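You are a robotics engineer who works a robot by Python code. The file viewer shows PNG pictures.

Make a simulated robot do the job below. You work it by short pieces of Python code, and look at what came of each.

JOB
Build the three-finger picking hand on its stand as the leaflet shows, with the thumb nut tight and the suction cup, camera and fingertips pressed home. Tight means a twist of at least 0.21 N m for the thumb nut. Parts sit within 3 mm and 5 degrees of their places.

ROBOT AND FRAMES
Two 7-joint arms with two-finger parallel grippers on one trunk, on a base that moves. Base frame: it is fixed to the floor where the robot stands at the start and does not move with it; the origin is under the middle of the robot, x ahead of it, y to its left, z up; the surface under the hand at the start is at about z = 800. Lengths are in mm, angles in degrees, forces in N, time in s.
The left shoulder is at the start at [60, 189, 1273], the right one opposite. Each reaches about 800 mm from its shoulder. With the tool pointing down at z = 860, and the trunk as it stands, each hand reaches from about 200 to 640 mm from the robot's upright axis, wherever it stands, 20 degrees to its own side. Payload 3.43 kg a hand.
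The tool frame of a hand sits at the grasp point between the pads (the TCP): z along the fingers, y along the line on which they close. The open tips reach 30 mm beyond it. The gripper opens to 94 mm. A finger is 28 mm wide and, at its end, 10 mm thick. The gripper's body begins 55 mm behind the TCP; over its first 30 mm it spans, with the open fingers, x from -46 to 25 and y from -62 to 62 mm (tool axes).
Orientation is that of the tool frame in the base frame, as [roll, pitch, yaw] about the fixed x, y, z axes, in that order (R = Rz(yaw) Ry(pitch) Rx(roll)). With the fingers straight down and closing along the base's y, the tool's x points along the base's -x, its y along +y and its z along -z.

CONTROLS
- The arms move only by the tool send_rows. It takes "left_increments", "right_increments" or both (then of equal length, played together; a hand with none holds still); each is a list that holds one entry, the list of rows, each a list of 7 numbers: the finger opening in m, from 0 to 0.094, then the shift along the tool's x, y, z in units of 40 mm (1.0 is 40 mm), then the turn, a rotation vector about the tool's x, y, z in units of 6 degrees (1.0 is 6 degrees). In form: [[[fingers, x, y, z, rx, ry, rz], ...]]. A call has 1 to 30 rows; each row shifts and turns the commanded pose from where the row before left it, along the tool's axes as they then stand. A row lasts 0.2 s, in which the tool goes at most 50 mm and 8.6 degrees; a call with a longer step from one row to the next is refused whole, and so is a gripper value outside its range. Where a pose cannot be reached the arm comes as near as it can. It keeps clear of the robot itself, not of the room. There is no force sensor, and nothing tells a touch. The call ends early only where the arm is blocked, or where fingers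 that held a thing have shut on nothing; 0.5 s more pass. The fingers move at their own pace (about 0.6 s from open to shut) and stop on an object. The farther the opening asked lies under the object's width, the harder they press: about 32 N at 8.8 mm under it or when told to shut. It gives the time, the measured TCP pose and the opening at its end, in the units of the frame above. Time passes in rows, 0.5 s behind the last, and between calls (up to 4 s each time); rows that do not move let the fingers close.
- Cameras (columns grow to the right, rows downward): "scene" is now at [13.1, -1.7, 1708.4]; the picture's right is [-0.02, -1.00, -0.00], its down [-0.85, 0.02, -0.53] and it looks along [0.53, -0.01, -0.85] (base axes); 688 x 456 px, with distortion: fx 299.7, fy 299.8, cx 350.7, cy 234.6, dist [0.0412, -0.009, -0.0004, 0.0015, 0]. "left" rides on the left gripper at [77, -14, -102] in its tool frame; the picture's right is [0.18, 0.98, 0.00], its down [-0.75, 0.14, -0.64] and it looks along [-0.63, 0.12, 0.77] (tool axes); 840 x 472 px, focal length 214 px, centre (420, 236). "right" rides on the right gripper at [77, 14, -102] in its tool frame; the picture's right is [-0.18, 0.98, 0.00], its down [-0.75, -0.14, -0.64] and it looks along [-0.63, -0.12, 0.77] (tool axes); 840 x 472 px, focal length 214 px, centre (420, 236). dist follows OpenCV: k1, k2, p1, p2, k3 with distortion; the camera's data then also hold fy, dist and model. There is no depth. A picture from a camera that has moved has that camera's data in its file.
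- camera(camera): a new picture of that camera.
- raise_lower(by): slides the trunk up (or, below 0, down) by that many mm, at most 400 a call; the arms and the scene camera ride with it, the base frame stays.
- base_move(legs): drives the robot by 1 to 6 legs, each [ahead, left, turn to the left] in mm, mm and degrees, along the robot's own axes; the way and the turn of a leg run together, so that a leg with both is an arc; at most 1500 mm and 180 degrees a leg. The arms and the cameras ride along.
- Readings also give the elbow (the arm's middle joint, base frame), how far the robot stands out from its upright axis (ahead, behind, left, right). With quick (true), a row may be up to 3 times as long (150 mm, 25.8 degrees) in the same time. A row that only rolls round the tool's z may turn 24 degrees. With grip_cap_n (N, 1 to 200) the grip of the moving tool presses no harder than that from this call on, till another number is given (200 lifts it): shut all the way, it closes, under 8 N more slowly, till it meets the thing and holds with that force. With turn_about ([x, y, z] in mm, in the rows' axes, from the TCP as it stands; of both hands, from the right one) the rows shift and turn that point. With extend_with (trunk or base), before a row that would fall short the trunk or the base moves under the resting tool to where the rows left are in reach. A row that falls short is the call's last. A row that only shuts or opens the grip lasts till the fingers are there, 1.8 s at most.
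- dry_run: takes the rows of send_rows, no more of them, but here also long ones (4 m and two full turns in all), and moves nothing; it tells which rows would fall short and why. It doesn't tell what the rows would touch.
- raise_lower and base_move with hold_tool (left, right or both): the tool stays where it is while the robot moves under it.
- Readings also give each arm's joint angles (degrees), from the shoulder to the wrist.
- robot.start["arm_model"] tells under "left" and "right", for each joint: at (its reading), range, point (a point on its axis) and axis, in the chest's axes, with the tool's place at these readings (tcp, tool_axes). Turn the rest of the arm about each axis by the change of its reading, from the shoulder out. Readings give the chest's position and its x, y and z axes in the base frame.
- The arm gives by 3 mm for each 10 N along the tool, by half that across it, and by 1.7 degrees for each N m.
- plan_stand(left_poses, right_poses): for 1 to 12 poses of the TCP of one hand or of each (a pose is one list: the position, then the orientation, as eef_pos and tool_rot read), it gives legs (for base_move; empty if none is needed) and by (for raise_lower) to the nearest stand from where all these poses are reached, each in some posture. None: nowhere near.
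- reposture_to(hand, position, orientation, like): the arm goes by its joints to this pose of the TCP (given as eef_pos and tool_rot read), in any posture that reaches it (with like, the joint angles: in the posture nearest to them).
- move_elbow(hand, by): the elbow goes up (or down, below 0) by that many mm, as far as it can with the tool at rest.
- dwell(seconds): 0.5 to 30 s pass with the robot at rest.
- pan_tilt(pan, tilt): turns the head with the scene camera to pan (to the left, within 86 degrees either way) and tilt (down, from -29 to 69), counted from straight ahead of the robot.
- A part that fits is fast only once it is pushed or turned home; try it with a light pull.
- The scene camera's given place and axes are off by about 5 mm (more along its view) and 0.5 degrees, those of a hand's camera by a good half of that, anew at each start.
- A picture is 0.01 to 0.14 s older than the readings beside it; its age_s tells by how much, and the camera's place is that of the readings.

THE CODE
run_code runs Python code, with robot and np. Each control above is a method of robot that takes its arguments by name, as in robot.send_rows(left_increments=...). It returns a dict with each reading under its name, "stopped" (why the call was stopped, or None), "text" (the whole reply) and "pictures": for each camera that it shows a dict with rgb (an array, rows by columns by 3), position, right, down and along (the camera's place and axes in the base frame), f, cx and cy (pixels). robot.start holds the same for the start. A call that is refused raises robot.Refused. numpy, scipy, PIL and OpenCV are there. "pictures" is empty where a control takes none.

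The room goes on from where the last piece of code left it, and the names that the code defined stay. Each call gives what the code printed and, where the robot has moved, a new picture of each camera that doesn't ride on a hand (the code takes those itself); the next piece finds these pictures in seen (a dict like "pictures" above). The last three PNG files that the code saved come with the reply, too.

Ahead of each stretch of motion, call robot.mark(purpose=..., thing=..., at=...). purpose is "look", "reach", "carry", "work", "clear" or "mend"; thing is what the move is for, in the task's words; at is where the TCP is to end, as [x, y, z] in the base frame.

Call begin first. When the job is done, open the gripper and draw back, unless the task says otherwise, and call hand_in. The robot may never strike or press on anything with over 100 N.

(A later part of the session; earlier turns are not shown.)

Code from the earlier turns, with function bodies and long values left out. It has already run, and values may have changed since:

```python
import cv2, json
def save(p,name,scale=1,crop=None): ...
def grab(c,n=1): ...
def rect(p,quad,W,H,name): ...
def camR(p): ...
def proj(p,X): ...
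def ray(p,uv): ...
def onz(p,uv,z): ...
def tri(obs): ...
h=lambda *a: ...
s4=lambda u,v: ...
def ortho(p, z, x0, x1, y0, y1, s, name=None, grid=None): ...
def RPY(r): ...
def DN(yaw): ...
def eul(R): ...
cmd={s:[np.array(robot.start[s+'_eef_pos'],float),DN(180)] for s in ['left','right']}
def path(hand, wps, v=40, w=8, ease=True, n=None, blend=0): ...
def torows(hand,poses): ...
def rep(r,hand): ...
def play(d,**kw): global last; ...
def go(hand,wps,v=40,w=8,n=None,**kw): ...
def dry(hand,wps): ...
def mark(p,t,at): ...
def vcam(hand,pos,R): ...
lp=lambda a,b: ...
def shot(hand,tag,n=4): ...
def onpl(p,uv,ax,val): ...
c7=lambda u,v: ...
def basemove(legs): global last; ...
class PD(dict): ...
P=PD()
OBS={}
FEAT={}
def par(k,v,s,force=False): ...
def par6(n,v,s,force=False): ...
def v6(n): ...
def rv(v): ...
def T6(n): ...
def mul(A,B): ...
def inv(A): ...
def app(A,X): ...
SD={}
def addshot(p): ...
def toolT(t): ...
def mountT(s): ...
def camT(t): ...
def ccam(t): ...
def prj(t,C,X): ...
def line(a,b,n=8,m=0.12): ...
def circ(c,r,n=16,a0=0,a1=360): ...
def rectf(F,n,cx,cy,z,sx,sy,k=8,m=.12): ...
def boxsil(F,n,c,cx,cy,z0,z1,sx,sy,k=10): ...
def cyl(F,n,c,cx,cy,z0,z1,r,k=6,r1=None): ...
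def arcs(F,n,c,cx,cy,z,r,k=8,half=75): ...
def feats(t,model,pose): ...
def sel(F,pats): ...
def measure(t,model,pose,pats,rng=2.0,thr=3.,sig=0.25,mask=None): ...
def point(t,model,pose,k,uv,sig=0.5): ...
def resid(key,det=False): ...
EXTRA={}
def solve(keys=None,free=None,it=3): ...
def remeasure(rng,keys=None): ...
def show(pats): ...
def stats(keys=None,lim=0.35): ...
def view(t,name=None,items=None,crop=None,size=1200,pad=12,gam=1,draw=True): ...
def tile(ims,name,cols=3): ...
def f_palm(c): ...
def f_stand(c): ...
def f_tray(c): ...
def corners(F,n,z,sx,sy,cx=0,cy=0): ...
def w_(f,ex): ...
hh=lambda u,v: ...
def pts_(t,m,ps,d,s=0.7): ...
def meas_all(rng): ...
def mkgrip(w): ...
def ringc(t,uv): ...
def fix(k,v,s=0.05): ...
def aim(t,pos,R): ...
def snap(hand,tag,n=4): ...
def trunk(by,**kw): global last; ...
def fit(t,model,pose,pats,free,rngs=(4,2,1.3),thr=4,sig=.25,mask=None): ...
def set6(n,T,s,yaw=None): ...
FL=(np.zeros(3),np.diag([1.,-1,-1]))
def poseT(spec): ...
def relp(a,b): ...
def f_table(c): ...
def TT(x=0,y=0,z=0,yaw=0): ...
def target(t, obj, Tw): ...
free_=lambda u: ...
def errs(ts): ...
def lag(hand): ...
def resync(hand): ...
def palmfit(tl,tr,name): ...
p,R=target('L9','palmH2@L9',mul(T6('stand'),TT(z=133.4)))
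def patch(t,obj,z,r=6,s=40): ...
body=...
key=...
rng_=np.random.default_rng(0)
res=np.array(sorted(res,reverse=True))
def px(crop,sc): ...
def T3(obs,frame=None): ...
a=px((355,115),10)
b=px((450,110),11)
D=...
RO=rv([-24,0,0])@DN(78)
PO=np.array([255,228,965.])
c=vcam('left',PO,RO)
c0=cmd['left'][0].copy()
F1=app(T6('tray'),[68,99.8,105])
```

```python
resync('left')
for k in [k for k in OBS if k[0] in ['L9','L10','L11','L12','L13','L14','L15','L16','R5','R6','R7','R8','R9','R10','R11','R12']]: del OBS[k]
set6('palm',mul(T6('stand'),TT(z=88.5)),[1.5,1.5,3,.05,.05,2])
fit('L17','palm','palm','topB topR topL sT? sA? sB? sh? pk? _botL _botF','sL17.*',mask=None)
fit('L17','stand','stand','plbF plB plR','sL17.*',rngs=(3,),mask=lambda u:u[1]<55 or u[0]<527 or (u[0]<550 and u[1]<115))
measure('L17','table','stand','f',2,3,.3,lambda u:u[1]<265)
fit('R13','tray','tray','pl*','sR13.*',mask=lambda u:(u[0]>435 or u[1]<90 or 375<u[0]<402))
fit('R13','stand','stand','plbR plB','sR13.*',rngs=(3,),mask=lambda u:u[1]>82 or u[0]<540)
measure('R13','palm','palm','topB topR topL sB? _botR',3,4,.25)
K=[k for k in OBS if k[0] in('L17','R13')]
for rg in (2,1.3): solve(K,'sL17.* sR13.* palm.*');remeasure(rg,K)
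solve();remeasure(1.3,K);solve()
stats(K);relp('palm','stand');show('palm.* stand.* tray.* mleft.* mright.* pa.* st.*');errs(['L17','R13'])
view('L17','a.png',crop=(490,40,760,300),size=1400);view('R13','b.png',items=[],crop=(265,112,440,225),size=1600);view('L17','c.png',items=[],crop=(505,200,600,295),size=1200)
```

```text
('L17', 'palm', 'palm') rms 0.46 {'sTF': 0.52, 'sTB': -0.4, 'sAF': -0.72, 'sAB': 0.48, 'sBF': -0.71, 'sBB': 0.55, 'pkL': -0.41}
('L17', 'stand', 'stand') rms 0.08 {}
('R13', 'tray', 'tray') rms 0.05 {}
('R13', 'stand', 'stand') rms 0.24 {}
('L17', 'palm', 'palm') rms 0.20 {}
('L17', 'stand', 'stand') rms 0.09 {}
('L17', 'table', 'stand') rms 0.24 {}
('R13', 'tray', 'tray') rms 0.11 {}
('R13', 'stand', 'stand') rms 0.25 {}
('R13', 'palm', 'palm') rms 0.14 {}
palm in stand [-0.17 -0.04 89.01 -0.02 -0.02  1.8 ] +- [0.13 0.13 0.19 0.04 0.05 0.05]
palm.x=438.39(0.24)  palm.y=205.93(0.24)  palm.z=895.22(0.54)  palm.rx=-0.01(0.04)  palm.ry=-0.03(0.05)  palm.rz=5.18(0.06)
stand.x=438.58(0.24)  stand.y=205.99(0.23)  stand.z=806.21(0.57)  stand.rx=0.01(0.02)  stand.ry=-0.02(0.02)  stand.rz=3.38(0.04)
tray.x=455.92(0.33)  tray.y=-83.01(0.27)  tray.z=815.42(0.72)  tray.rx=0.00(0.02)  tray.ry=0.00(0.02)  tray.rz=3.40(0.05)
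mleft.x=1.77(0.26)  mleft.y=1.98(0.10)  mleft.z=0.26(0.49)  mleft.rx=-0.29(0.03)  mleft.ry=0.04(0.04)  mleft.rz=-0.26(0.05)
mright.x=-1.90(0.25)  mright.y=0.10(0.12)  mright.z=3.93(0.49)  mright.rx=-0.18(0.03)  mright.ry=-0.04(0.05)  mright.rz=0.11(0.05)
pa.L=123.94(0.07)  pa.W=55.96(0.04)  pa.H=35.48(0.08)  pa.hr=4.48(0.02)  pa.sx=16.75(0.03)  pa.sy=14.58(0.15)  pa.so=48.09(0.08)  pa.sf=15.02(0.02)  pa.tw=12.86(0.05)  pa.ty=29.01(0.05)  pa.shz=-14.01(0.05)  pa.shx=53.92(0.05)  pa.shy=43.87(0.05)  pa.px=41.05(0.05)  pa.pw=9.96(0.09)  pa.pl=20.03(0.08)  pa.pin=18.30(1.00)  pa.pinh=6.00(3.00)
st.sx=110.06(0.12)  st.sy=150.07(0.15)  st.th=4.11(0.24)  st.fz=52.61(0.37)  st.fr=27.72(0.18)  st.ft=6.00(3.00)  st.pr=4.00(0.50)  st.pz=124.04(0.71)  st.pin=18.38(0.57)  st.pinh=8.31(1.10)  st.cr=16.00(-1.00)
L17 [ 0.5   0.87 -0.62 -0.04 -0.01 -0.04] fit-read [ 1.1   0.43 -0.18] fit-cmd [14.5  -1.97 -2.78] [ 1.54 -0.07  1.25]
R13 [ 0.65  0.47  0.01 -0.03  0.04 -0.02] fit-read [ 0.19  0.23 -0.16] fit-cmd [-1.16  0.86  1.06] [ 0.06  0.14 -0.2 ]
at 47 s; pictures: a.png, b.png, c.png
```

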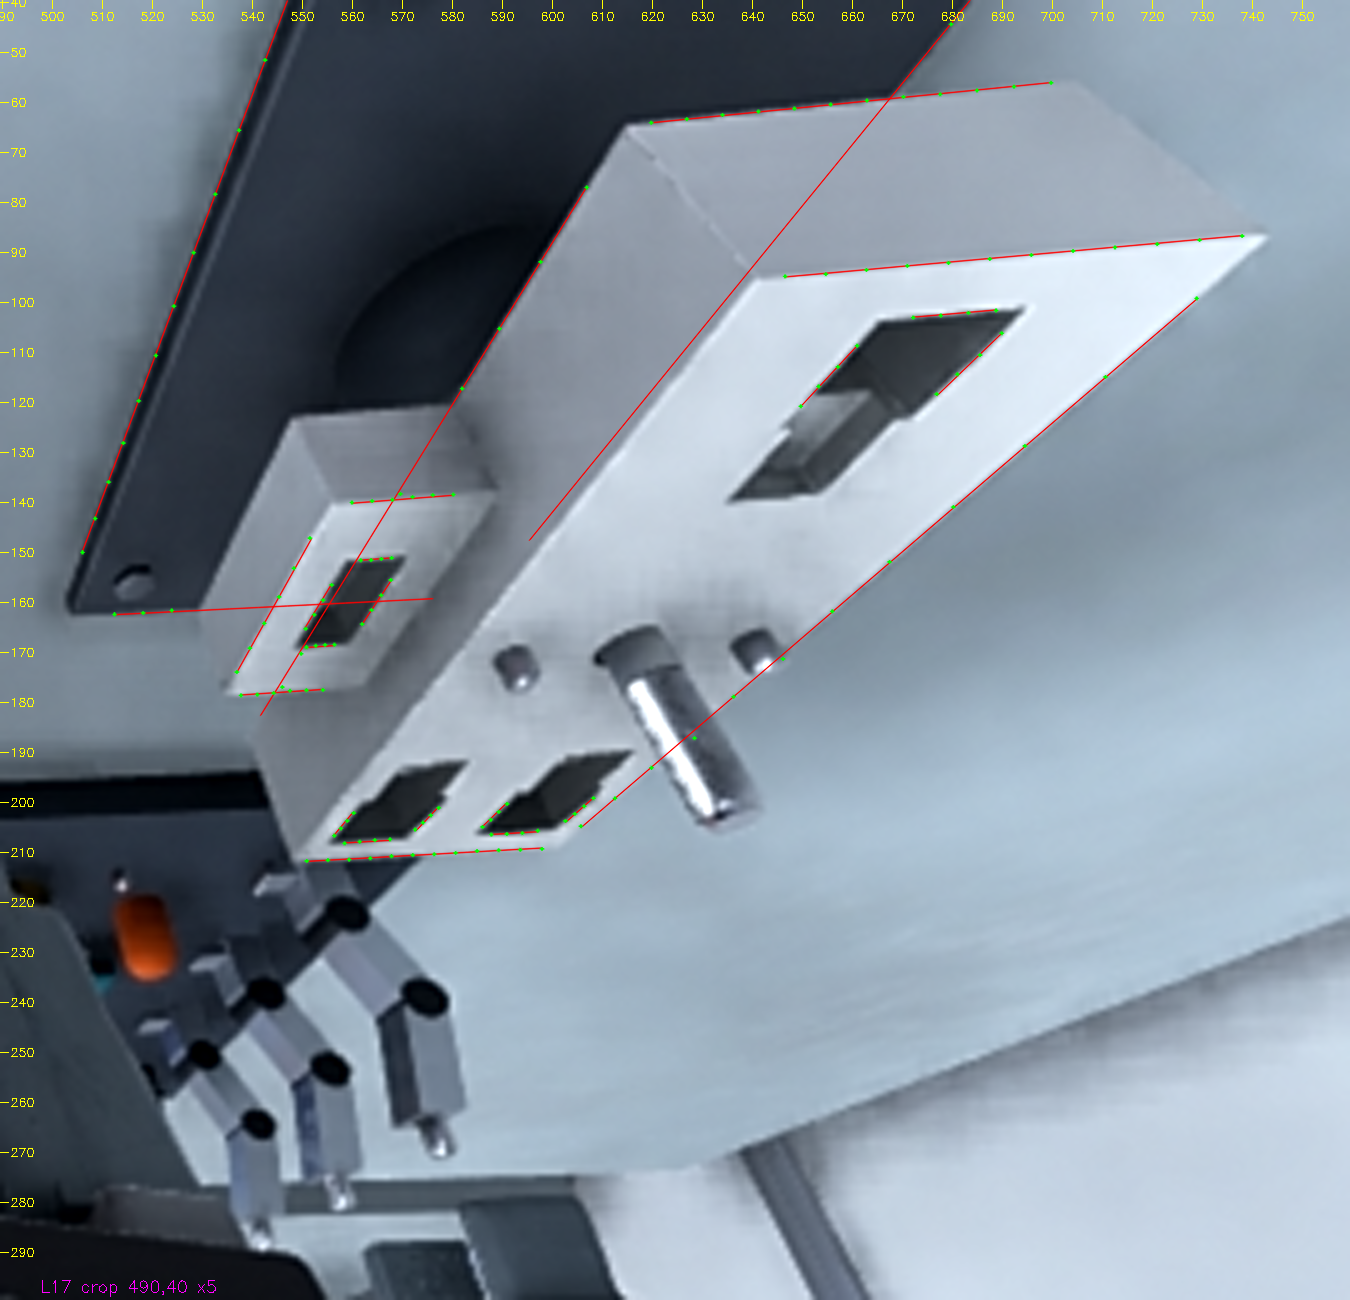

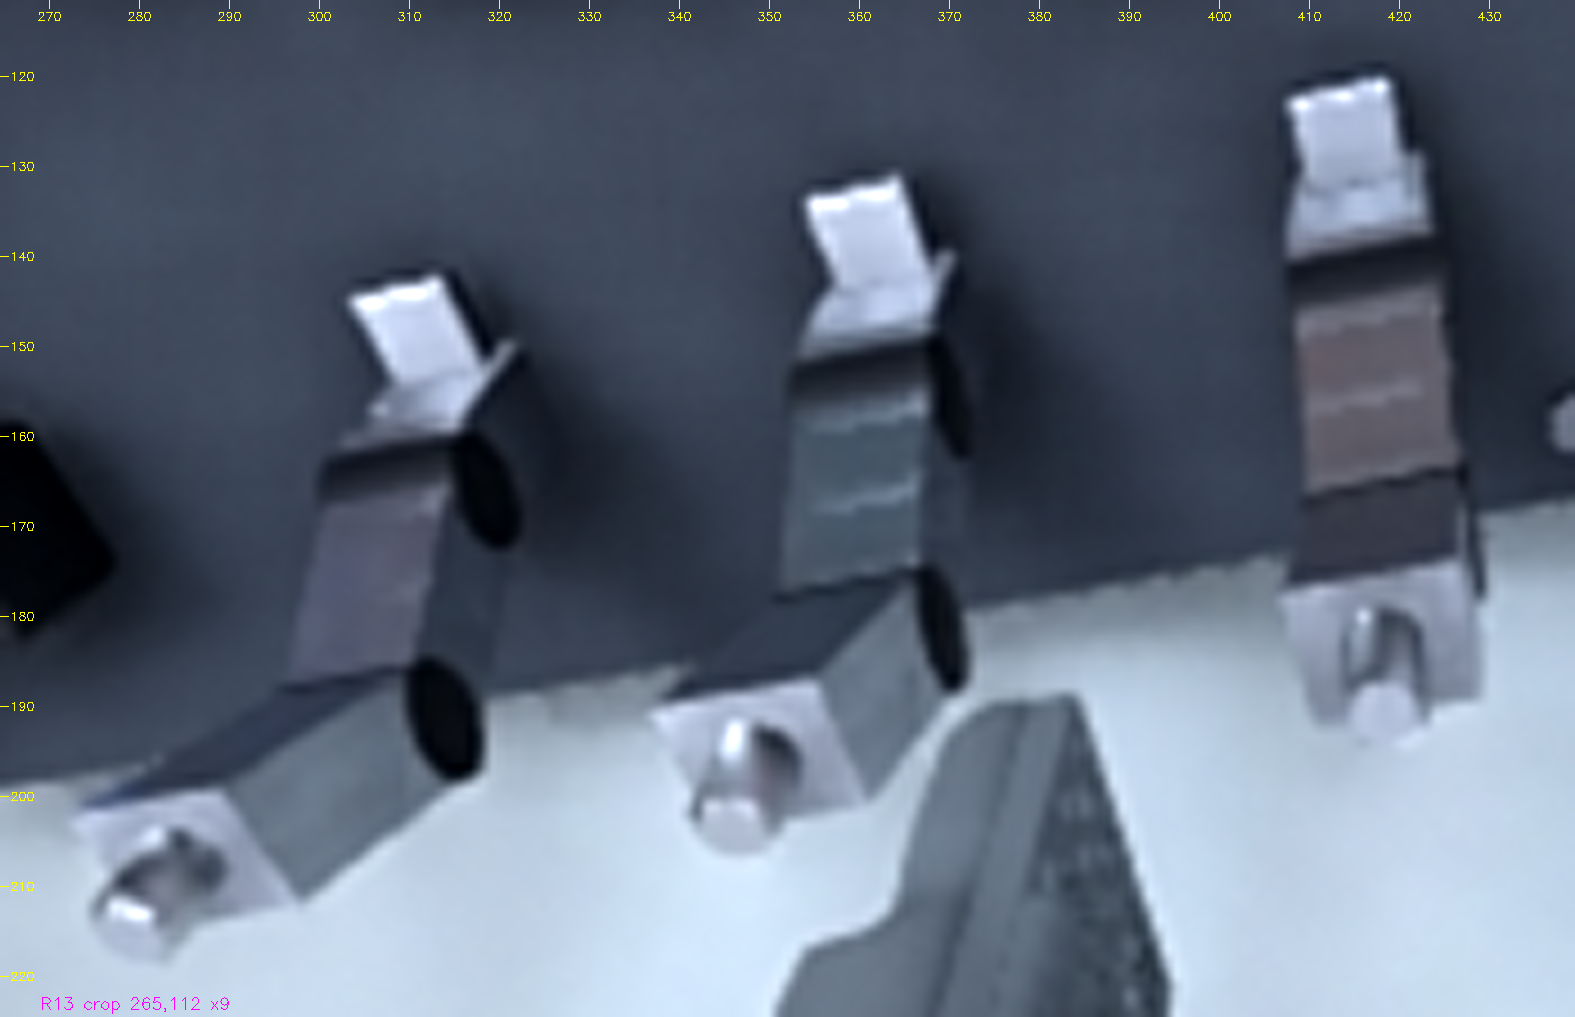

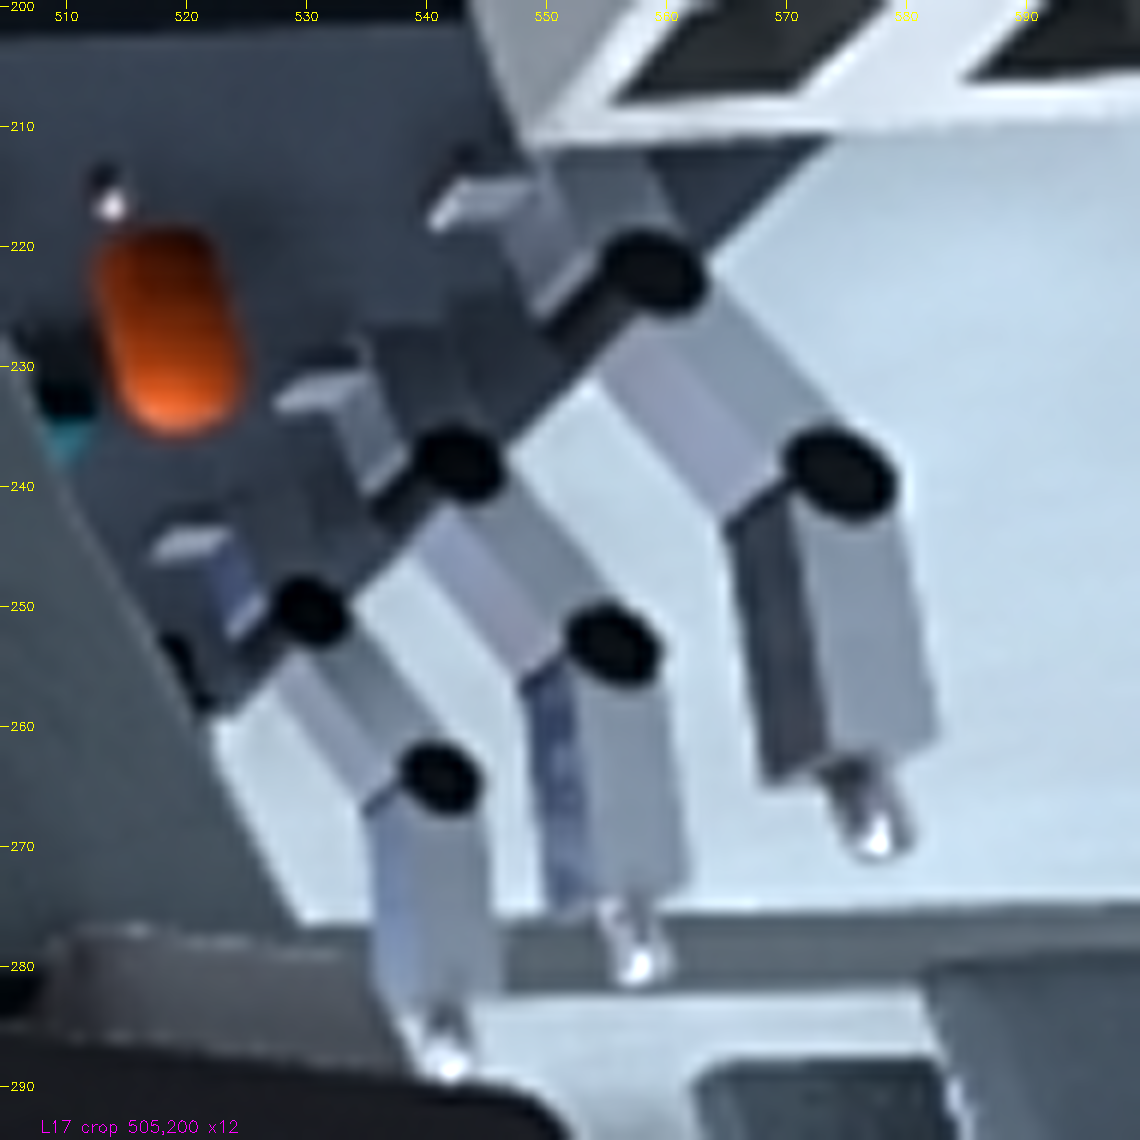

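```python
for k,v,s in [('tl',19,1),('tw',6,.5),('k1',22,3),('k2x',14,2),('k2z',51,3),('kr',7,1),('ky',8.5,.7),('tx',7.5,2),('tz',91,3),('hw',8,.3),('hd',7,.5),('rd',7,.15),('pr',3,.5),('ph',10,2),('d',14,8)]: par('fi.'+k,v,s,True)
def f_fin(c):
    g=lambda k:P['fi.'+k];F={};w=g('hw');hd=g('hd');rd=g('rd')
    rectf(F,'toe',-(g('tl')+7)/2,0,0,g('tl')-7,2*g('tw'),4,.22);F['_toeB']=F.pop('toeB')
    rectf(F,'top',g('tx'),0,g('tz'),2*hd,2*w,4,.2);F['_topB']=F.pop('topB')
    s=1 if c[1]>0 else -1;a=np.linspace(0,2*np.pi,12,endpoint=False)
    for n,x,z in (('k1',0,g('k1')),('k2',g('k2x'),g('k2z'))): F[n]=np.stack([x+g('kr')*np.cos(a),0*a+s*g('ky'),z+g('kr')*np.sin(a)],1)
    for n,y in (('R',-w),('L',w)):
        for e,sg in (('F',-1),('B',1)):
            F['_r'+e+n]=line([sg*rd,y,0],[sg*rd,y,g('k1')-7],4,.1)
            F['_u'+e+n]=line([sg*rd,y,-g('d')],[sg*rd,y,0],4,.15)
            F['_p'+e+n]=line([sg*hd,y,g('k1')],[g('k2x')+sg*hd,y,g('k2z')],5,.28)
            F['_d'+e+n]=line([g('k2x')+sg*hd,y,g('k2z')],[g('tx')+sg*hd,y,g('tz')],6,.22)
    F['_knee']=line([g('k2x')-hd,-w,g('k2z')],[g('k2x')-hd,w,g('k2z')],4,.2)
    rectf(F,'_bot',0,0,-g('d'),2*rd,2*w,4,.2)
    arcs(F,'_peg',c,g('tx'),0,g('tz')+g('ph'),g('pr'),5);cyl(F,'_pegs',c,g('tx'),0,g('tz')+2,g('tz')+g('ph'),g('pr'),3)
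    return F
FEAT['fin']=f_fin
for n,y in (('f1',99.8),('f2',40),('f3',-20)): set6(n,mul(T6('tray'),TT(62,y,6)),[3,3,3,.3,.3,2])
tile([view('R13',items=[('fin',n,'* _d* _p* _knee') for n in ('f1','f2','f3')],crop=(265,112,440,225),size=1600)],'a.png')
view('L17','b.png',items=[('fin',n,'* _d* _p* _r*') for n in ('f1','f2','f3')],crop=(505,200,600,295),size=1200);
```

```text
at 47 s; pictures: a.png, b.png
```

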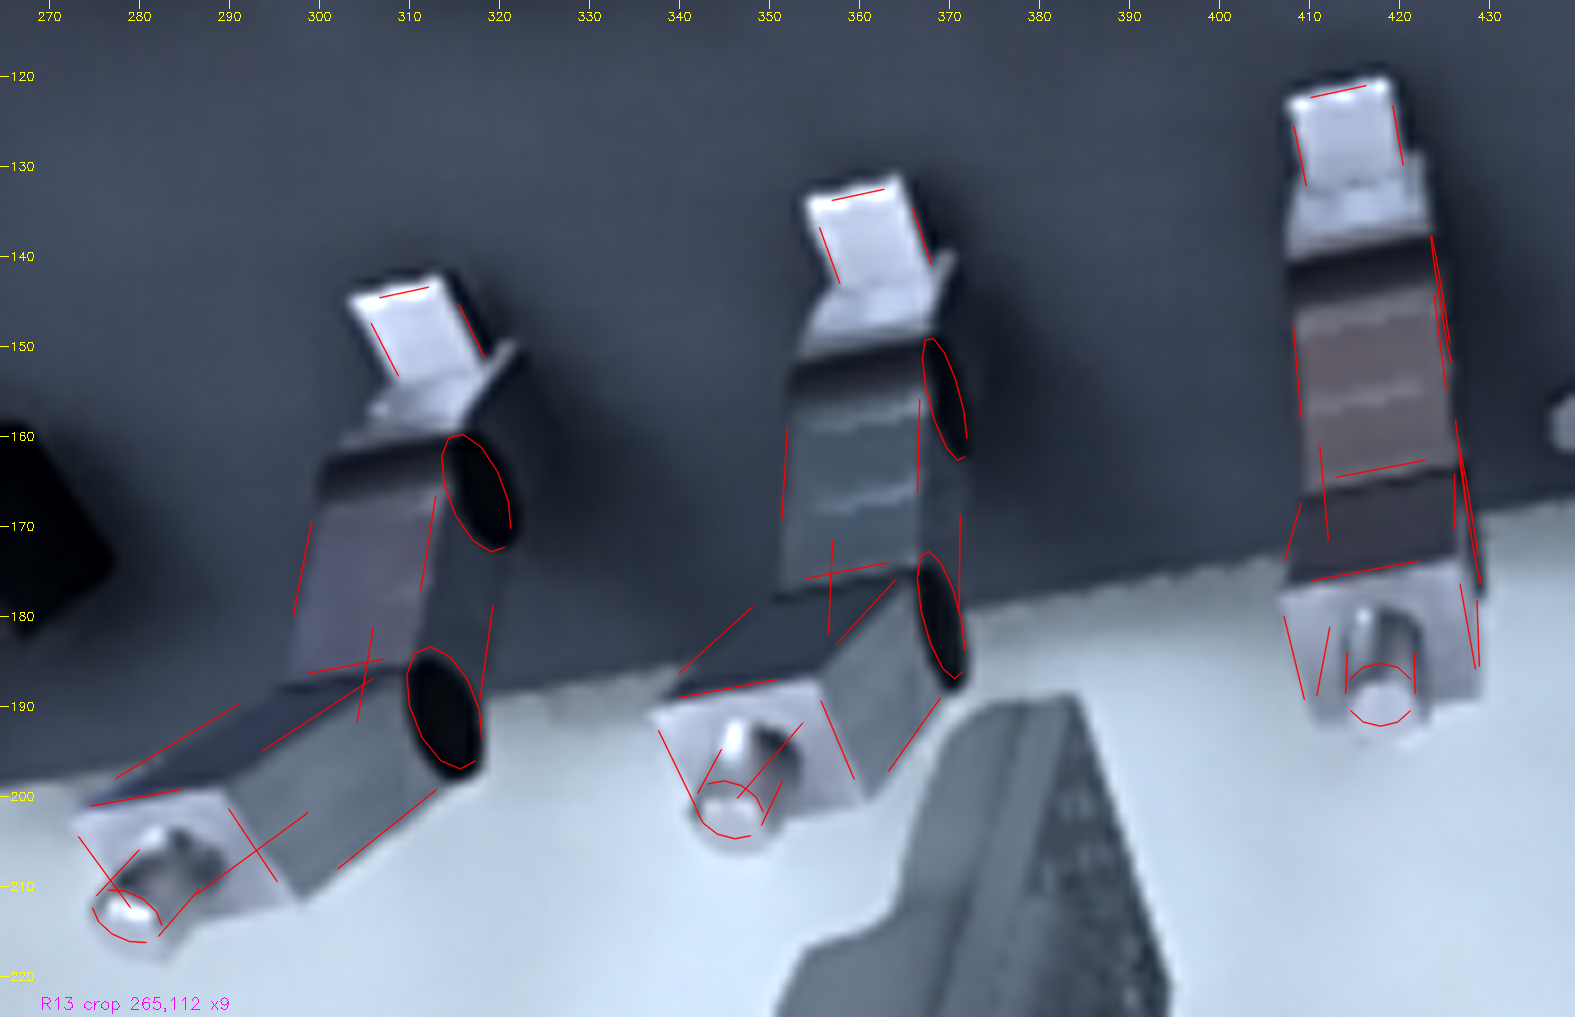

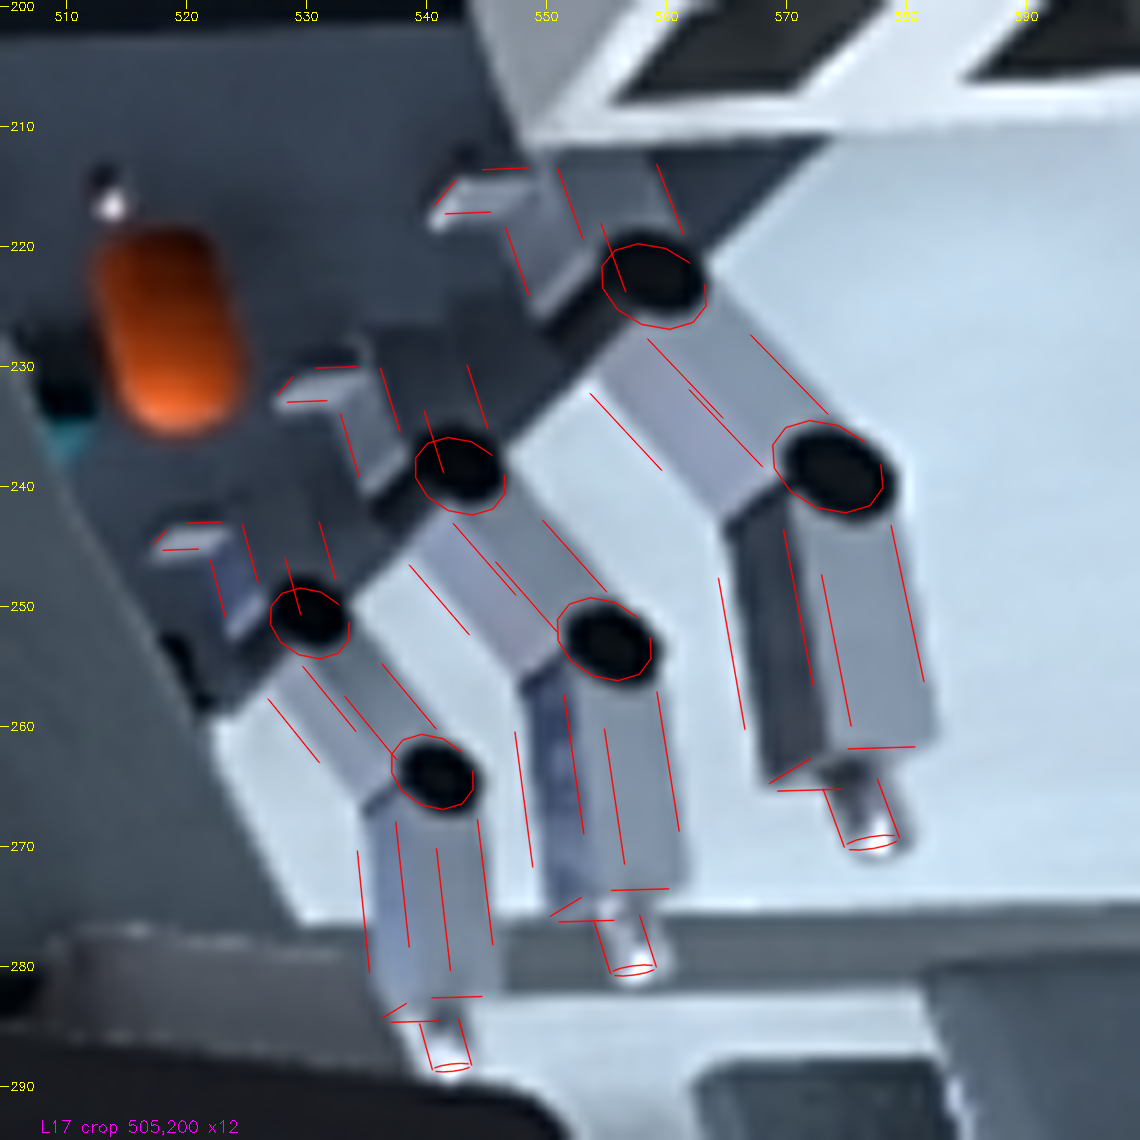

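```python
par('fi.dd',0,1.5);par('fi.pd',7,1)
def f_fin2(c):
    F=f_fin(c);g=lambda k:P['fi.'+k];w=g('hw');hd=g('hd')
    for n,y in (('R',-w),('L',w)):
        for e,sg in (('F',-1),('B',1)):
            F['_p'+e+n]=line([sg*g('pd'),y,g('k1')],[g('k2x')+sg*g('pd'),y,g('k2z')],5,.28)
            F['_d'+e+n]=line([g('k2x')+g('dd')+sg*hd,y,g('k2z')],[g('tx')+sg*hd,y,g('tz')],6,.22)
    return F
FEAT['fin']=f_fin2
EXTRA['fz']=lambda:np.array([(P['f1.z']-P['f2.z'])/.1,(P['f1.z']-P['f3.z'])/.1])
K=[]
for rg in (1.8,1.3,1.0):
    for n in ('f1','f2','f3'):
        measure('R13','fin',n,'toe? top? _pFR _pFL'+(' k1 k2 _dFL _dBL _rFL _rFR' if n!='f1' else ' _rFL _rFR'),rg,3,.3)
        measure('L17','fin',n,'k1 k2 _pFR _pBL _dFR _dBL topL _rFR toeR toeF'+(' _rBL _dFL' if n=='f1' else ''),rg,3,.3)
        measure('R0','fin',n,'toe? topF',rg,3,.4)
    K=[k for k in OBS if k[1]=='fin'];solve(K,'fi.* f1.* f2.* f3.*')
stats(K);show('fi.* f1.* f2.* f3.*')
def fgrasp(n): return app(T6(n),[6,0,P['fi.tz']+9]),DN(180+P[n+'.rz'])
p,R=aim('R13',*fgrasp('f1'));print(p)
mark('reach','finger',p)
go('right',[(p,R,30)],v=18)
snap('right','R14');snap('left','L18')
view('R14','a.png',items=[('fin','f1','toe? top? _pF*')],crop=(340,110,500,270),size=1000);view('L18','b.png',items=[('fin','f1','k? _dFR')],crop=(505,200,620,315),size=1000);
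```

```text
('R13', 'fin', 'f1') rms 0.27 {'_rFR': 0.44}
('L17', 'fin', 'f1') rms 0.30 {'topL': -0.37, '_rBL': 0.87}
('R0', 'fin', 'f1') rms 0.27 {'topF': 0.53}
('R13', 'fin', 'f2') rms 0.33 {'_rFL': 0.55, '_rFR': 0.8}
('L17', 'fin', 'f2') rms 0.24 {}
('R0', 'fin', 'f2') rms 0.16 {}
('R13', 'fin', 'f3') rms 0.28 {'_rFL': 0.58}
('L17', 'fin', 'f3') rms 0.25 {}
('R0', 'fin', 'f3') rms 0.18 {}
fi.tl=20.13(0.13)  fi.tw=6.04(0.07)  fi.k1=18.41(0.22)  fi.k2x=14.67(0.17)  fi.k2z=50.95(0.25)  fi.kr=7.11(0.06)  fi.ky=8.22(0.09)  fi.tx=6.98(0.26)  fi.tz=89.94(0.27)  fi.hw=8.13(0.04)  fi.hd=6.85(0.05)  fi.rd=7.67(0.11)  fi.pr=3.00(0.50)  fi.ph=10.00(2.00)  fi.d=14.00(8.00)  fi.dd=0.03(0.15)  fi.pd=6.86(0.12)
f1.x=512.18(0.14)  f1.y=20.47(0.11)  f1.z=822.85(0.19)  f1.rx=-0.26(0.13)  f1.ry=0.28(0.19)  f1.rz=3.69(0.48)
f2.x=515.58(0.14)  f2.y=-39.41(0.11)  f2.z=822.83(0.20)  f2.rx=-0.20(0.12)  f2.ry=0.37(0.19)  f2.rz=3.76(0.35)
f3.x=519.15(0.13)  f3.y=-99.15(0.13)  f3.z=822.85(0.21)  f3.rx=-0.30(0.16)  f3.ry=0.28(0.18)  f3.rz=3.75(0.37)
[519.81  20.45 920.7 ]
right t 48.1 pos [518.   20.4 919.2] rot [180.0, 0.2, -176.2] w 29.9 | read-cmd [-1.81 -0.05 -1.5 ] [ 0.08 -0.06 -0.09] stopped None
at 48 s; pictures: scene, a.png, b.png
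```

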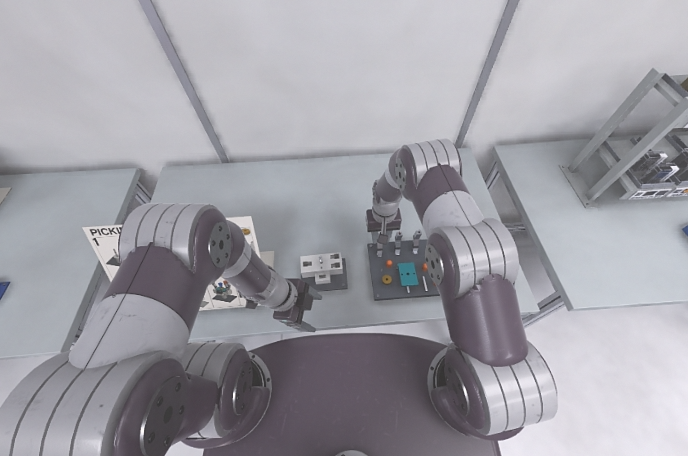

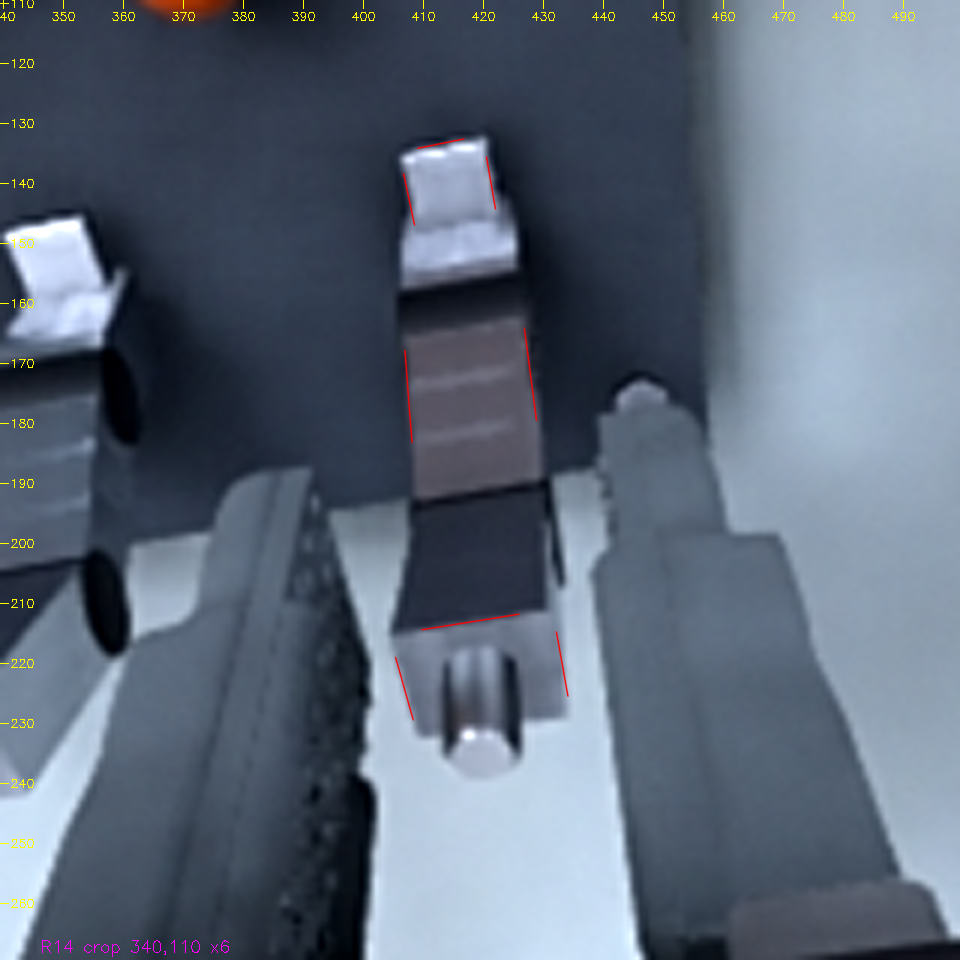

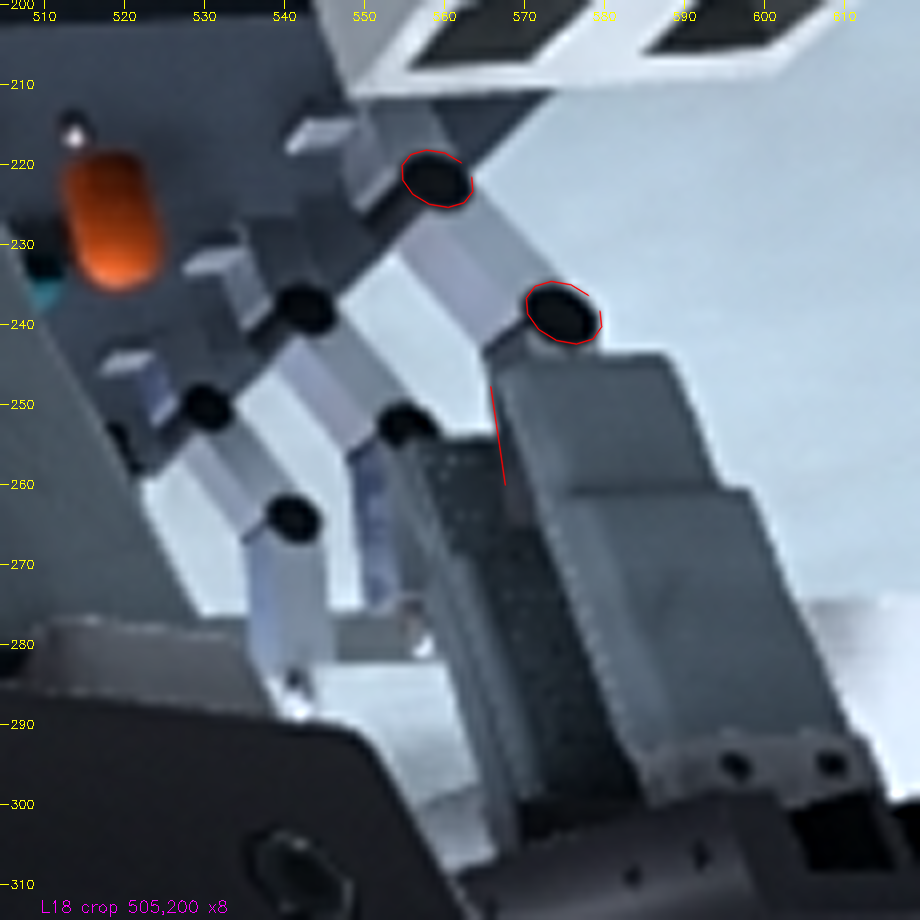

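```python
def close(hand,w=0,**kw): return play({hand:[(cmd[hand][0],cmd[hand][1],w)]},**kw)
def hold(name,t,obj,s): set6(name,mul(inv(mul(toolT(t),FL)),poseT(obj)),s)
fit('R14','fin','f1','toe? top? _pFR _pFL','sR14.*',rngs=(2,1.2))
hold('f1H','R14','f1',[1,1.5,1,.5,1.5,.5]);P['f1H.y']=0;show('f1H.*')
close('right')
SL={'B':(15,-48.1,-90),'A':(-15,-48.1,-90),'T':(0,48.1,90)}
def slotT(s,z): return mul(T6('palm'),TT(SL[s][0],SL[s][1],z,SL[s][2]))
p,R=target('R14','f1H@R14',slotT('B',30));c0=cmd['right'][0].copy()
w=[(c0+[0,0,24],cmd['right'][1],None,9),(c0+[-5,15,95],DN(160)),(p+[20,-40,18],DN(120)),(p+[0,0,14],R),(p,R,None,8)]
dry('right',w);mark('carry','finger',p)
go('right',w,v=35)
snap('right','R15',6);snap('left','L19',6)
view('R15','a.png',items=[('fin','f1H@R15','toe? top? _pF*'),('palm','palm','top* s[TAB]?')],crop=(320,0,520,270),size=1100);view('L19','b.png',items=[('fin','f1H@R15','k? _dFR toe? _bot?')],crop=(530,150,700,320),size=1400);
```

```text
('R14', 'fin', 'f1') rms 0.26 {}
f1H.x=6.37(-1.00)  f1H.y=0.00(-1.00)  f1H.z=-96.86(-1.00)  f1H.rx=0.21(-1.00)  f1H.ry=-0.40(-1.00)  f1H.rz=179.85(-1.00)
right t 48.7 pos [519.1  21.1 921. ] rot [-179.9, 0.1, -176.2] w 14.8 | read-cmd [-0.71  0.65  0.3 ] [-0.03  0.04 -0.09] stopped None
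every row is in reach
right t 52.4 pos [ 458.6  152.8 1024.2] rot [179.8, 0.3, 95.4] w 14.8 | read-cmd [-0.63 -0.52  1.08] [0.14 0.08 0.02] stopped None
at 52 s; pictures: scene, a.png, b.png
```

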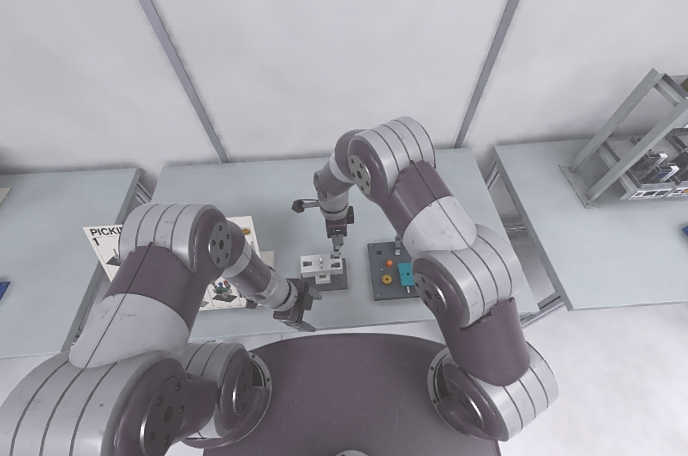

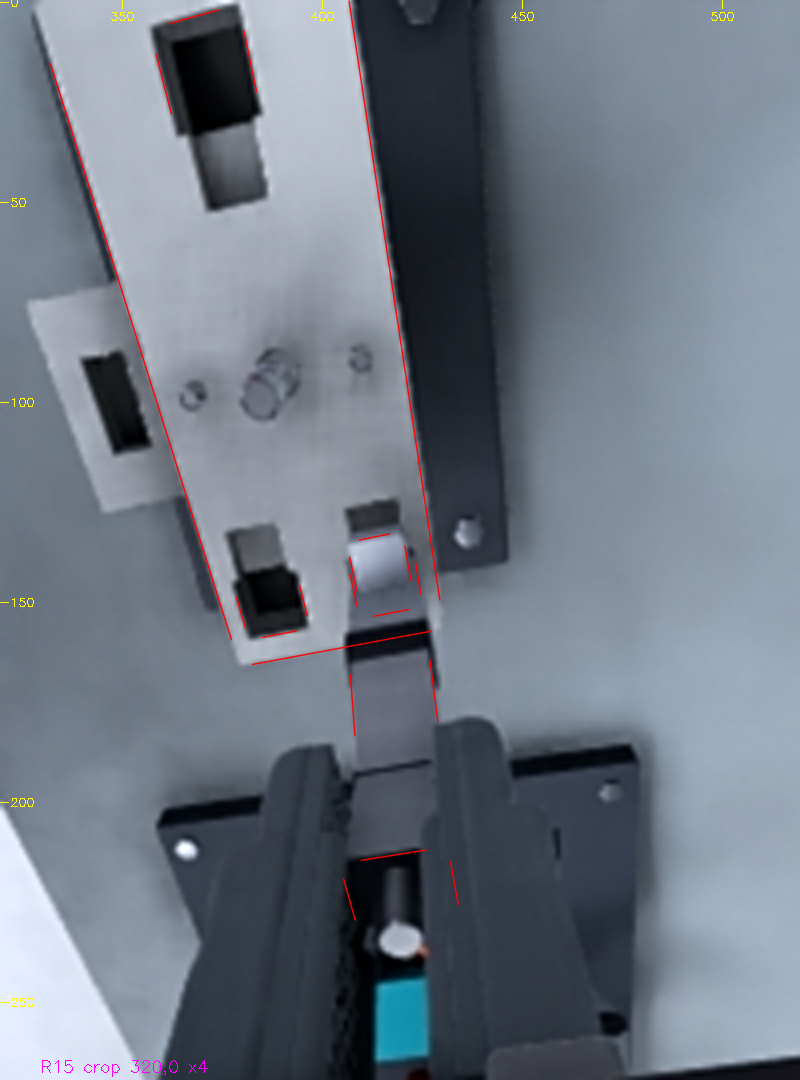

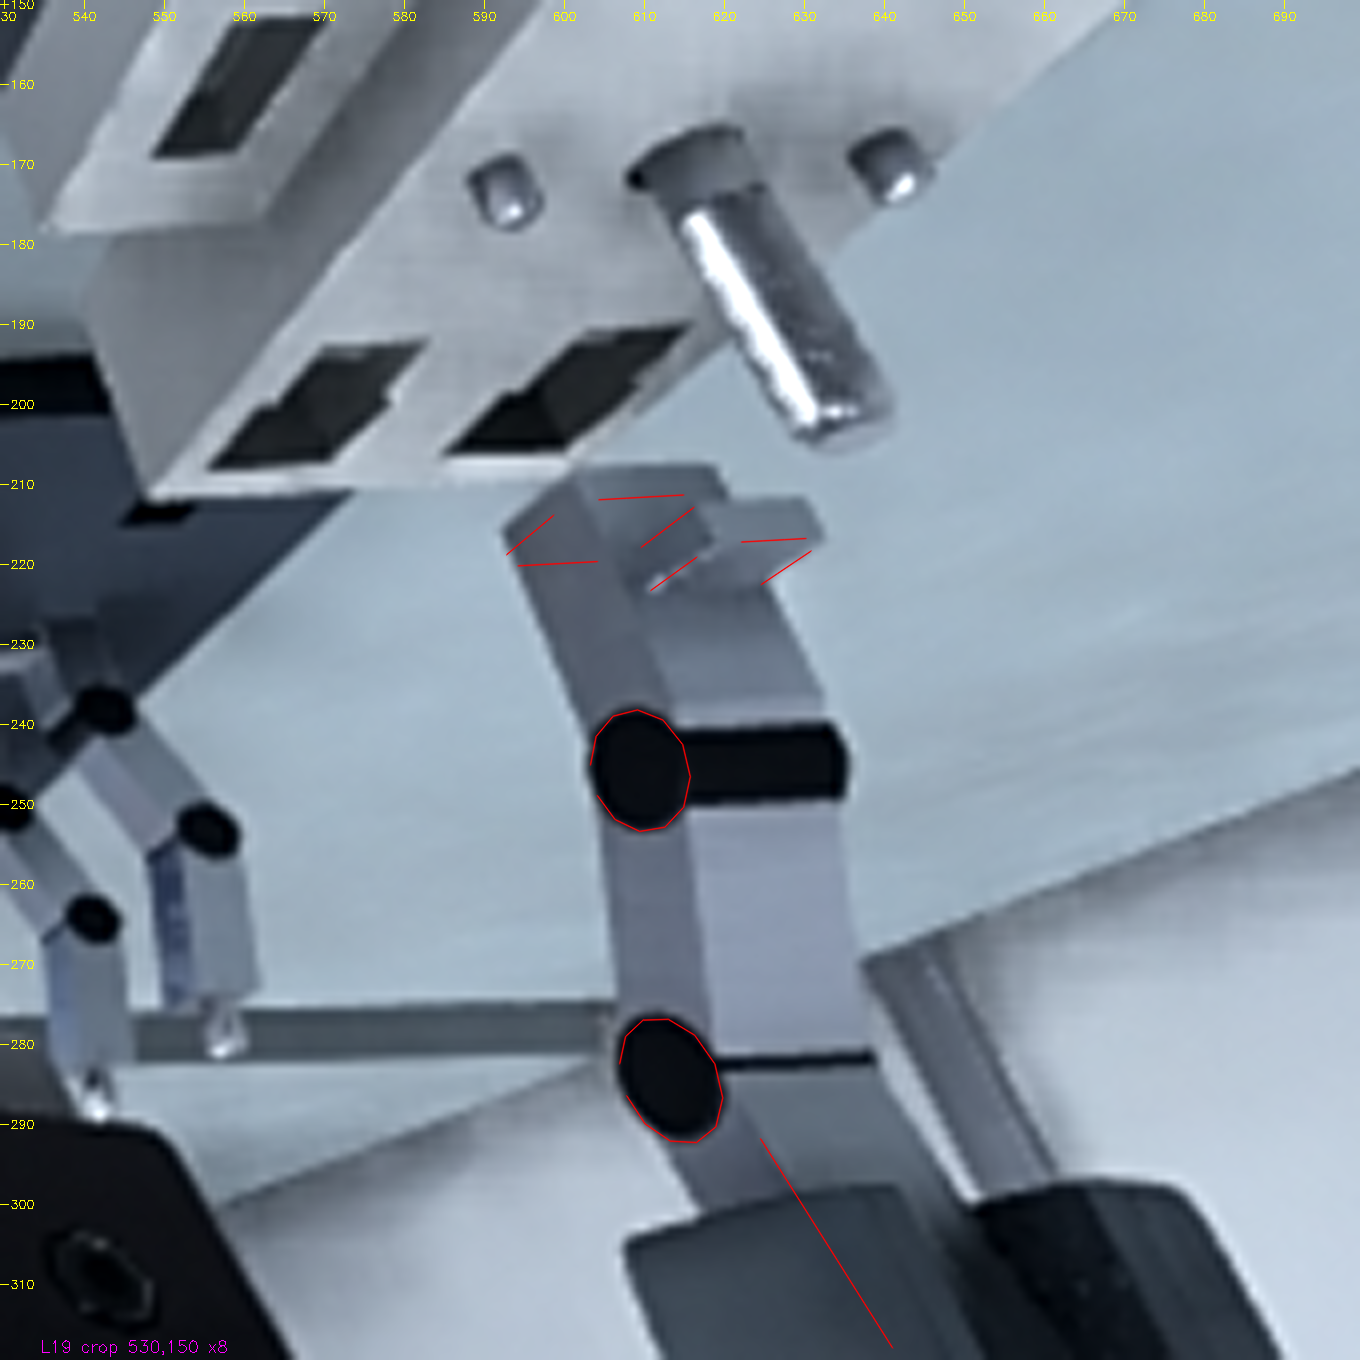

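```python
par('fi.rx',-0.5,1);fix('fi.rd',7,.15);P['fi.d']=17.7
def f_fin3(c):
    F=f_fin2(c);o=np.array([P['fi.rx'],0,0])
    for k in F:
        if k[:2] in('_r','_u') or k[:4]=='_bot': F[k]=F[k]+o
    return F
FEAT['fin']=f_fin3
def box(x0,x1,y0,y1,z0,z1): return np.array([[x,y,z] for x in(x0,x1) for y in(y0,y1) for z in(z0,z1)],float)
def cylp(r,z0,z1,x=0,y=0): return np.vstack([circ([x,y,z0],r,12),circ([x,y,z1],r,12)])
GEO={'fin':[box(-7.5,7,-8,8,-18,25),box(-20,-7,-6,6,-5,0),np.vstack([box(-7,7,-8,8,18,18),box(7,22,-8,8,51,51)]),np.vstack([box(0,14,-8,8,90,90),box(7,22,-8,8,51,51)]),cylp(3.5,90,100,7)],
'palm':[box(-28,28,-62,62,-36,0),box(-54,-28,-22,22,-36,-14)],'post':[cylp(4,89,125)]}
GEO['finP']=[box(-7.5,7,-8,8,0,25),box(-20,-7,-6,6,0,0)]+GEO['fin'][2:]
def gripgeo(w,bodyto=True):
    G=[]
    for s in(-1,1): G+=[box(-14,14,s*w/2,s*(w/2+10),8,30),box(-15.5,15.5,s*w/2,s*(w/2+18),-55,8)]
    if bodyto: G+=[box(-25,25,-50,50,-140,-55),box(-46,0,-10,30,-100,-55)]
    return G
OWN={'left':np.float32([(125,475),(213,335),(210,295),(268,254),(555,285),(600,370),(645,475)]),'right':np.float32([(160,475),(228,350),(262,290),(570,254),(632,300),(715,475)])}
def occ(t,items,marg=2.5):
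    s=SD[t]['hand'];H=[OWN[s]];C=camT(t)
    for pose,G in list(items)+[('tool@'+t,gripgeo(SD[t]['w'],False))]:
        for X in (GEO[G] if isinstance(G,str) else G):
            u=prj(t,C,app(poseT(pose),X));H.append(cv2.convexHull(np.clip(u,-1e4,1e4).astype(np.float32)))
    return lambda u:all(cv2.pointPolygonTest(h_,(float(u[0]),float(u[1])),True)<-marg for h_ in H)
PLACED=[('stand','post')]
PALM='palm';EMPTY='ABT'
def both(tl,tr,held=(),palm=None,rngs=(3,1.8,1.2),extra=None,free=''):
    palm=palm or PALM;O=PLACED+list(held)
    sl=' '.join('s%s?'%s for s in EMPTY)
    for i,rg in enumerate(rngs):
        gr=[('tool@'+tr,gripgeo(SD[tr]['w']))]
        measure(tl,'palm',palm,PL_L+' '+sl,rg,4,.25,occ(tl,O+gr))
        measure(tl,'stand','stand','plbF plB plR',rg,4,.25,occ(tl,O+gr+[(palm,'palm')]))
        measure(tl,'table','stand','f',rg,3,.4,occ(tl,[]))
        c=app(inv(poseT(palm)),camT(tr)[0])
        measure(tr,'palm',palm,PL_R+' '+sl,rg,4,.25,occ(tr,O))
        measure(tr,'stand','stand','pl*',rg,4,.3,occ(tr,O+[(palm,'palm')]))
        measure(tr,'tray','tray','plbL plF plB',rg,4,.4,occ(tr,O+[(palm,'palm')]))
        if extra and i>0: extra(rg)
        K=[k for k in OBS if k[0] in(tl,tr)]
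        solve(K,'s%s.* s%s.* %s %s'%(tl,tr,palm+'.*',free))
    print(' '.join('%s/%s %.2f'%(k[0],k[1],np.sqrt(np.mean(np.concatenate(list(resid(k,True).values()))**2))) for k in K if len(resid(k))))
    relp(palm,'stand');errs([tr])
PL_L='topB topR topL sh? pk? _botL _botF';PL_R='top* shF shL shR pkF pkL pkR'
def finmeas(tl,tr,name):
    def f(rg):
        o=name+'@'+tr;c=app(inv(poseT(o)),camT(tl)[0]);n,x=('R','L') if c[1]<0 else ('L','R');a,b=('F','B') if c[0]<0 else ('B','F')
        measure(tl,'fin',o,'k1 k2 _[urp]%s%s _[rpd]%s%s _[rp]%s%s'%(b,n,a,x,a,n)+(' _bot%s _bot%s'%(a,n) if app(inv(T6(PALM)),poseT(o)[0])[2]>19 else ' -_u*'),rg,3,.3,occ(tl,PLACED+[('tool@'+tr,gripgeo(SD[tr]['w']))]))
        measure(tr,'fin',o,'toe? topF _pFR _pFL',rg,3,.3)
    return f
both('L19','R15',[('f1H@R15','fin')],extra=finmeas('L19','R15','f1H'),free='f1H.* fi.d fi.rx fi.rd')
solve();show('fi.* f1H.*');relp('f1H@R15','palm')
def root(o): print('root bottom in palm',app(mul(inv(T6(PALM)),poseT(o)),[P['fi.rx'],0,-P['fi.d']]))
root('f1H@R15');stats([k for k in OBS if k[0] in('L19','R15')])
view('L19','b.png',crop=(530,150,700,320),size=1200);view('R15','a.png',crop=(320,0,520,270),size=1100);
```

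```text
L19/palm 0.18 L19/stand 0.09 L19/table 0.27 R15/palm 0.23 R15/stand 0.23 R15/tray 0.25 L19/fin 0.33 R15/fin 0.34
palm in stand [-0.1  -0.16 88.94  0.   -0.01  1.76] +- [0.11 0.2  0.17 0.04 0.04 0.05]
R15 [ 0.13 -0.41 -0.55  0.01  0.11 -0.02] fit-read [ 1.11 -0.09 -1.16] fit-cmd [ 0.49 -0.61 -0.08] [ 0.19  0.22 -0.02]
fi.tl=20.40(0.14)  fi.tw=6.02(0.05)  fi.k1=18.20(0.21)  fi.k2x=14.23(0.16)  fi.k2z=50.74(0.24)  fi.kr=7.19(0.04)  fi.ky=8.07(0.07)  fi.tx=6.72(0.26)  fi.tz=89.84(0.27)  fi.hw=8.13(0.03)  fi.hd=6.83(0.05)  fi.rd=6.84(0.08)  fi.pr=3.00(0.50)  fi.ph=10.00(2.00)  fi.d=17.92(0.27)  fi.dd=-0.00(0.13)  fi.pd=7.02(0.09)  fi.rx=-2.06(0.13)
f1H.x=5.92(0.26)  f1H.y=-0.17(0.12)  f1H.z=-97.29(0.46)  f1H.rx=-0.26(0.18)  f1H.ry=-0.20(0.21)  f1H.rz=179.57(0.31)
f1H@R15 in palm [ 16.67 -49.31  30.52   0.36  -0.05 -90.21] +- [0.12 0.16 0.23 0.19 0.22 0.31]
root bottom in palm [ 16.79 -47.27  12.59]
('L19', 'palm', 'palm') rms 0.17 {}
('L19', 'stand', 'stand') rms 0.08 {}
('L19', 'table', 'stand') rms 0.25 {}
('R15', 'palm', 'palm') rms 0.23 {'topB': 0.43}
('R15', 'stand', 'stand') rms 0.22 {}
('R15', 'tray', 'tray') rms 0.14 {}
('L19', 'fin', 'f1H@R15') rms 0.29 {'_uBR': -0.48}
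('R15', 'fin', 'f1H@R15') rms 0.36 {'toeL': -0.36}
at 52 s; pictures: b.png, a.png
```

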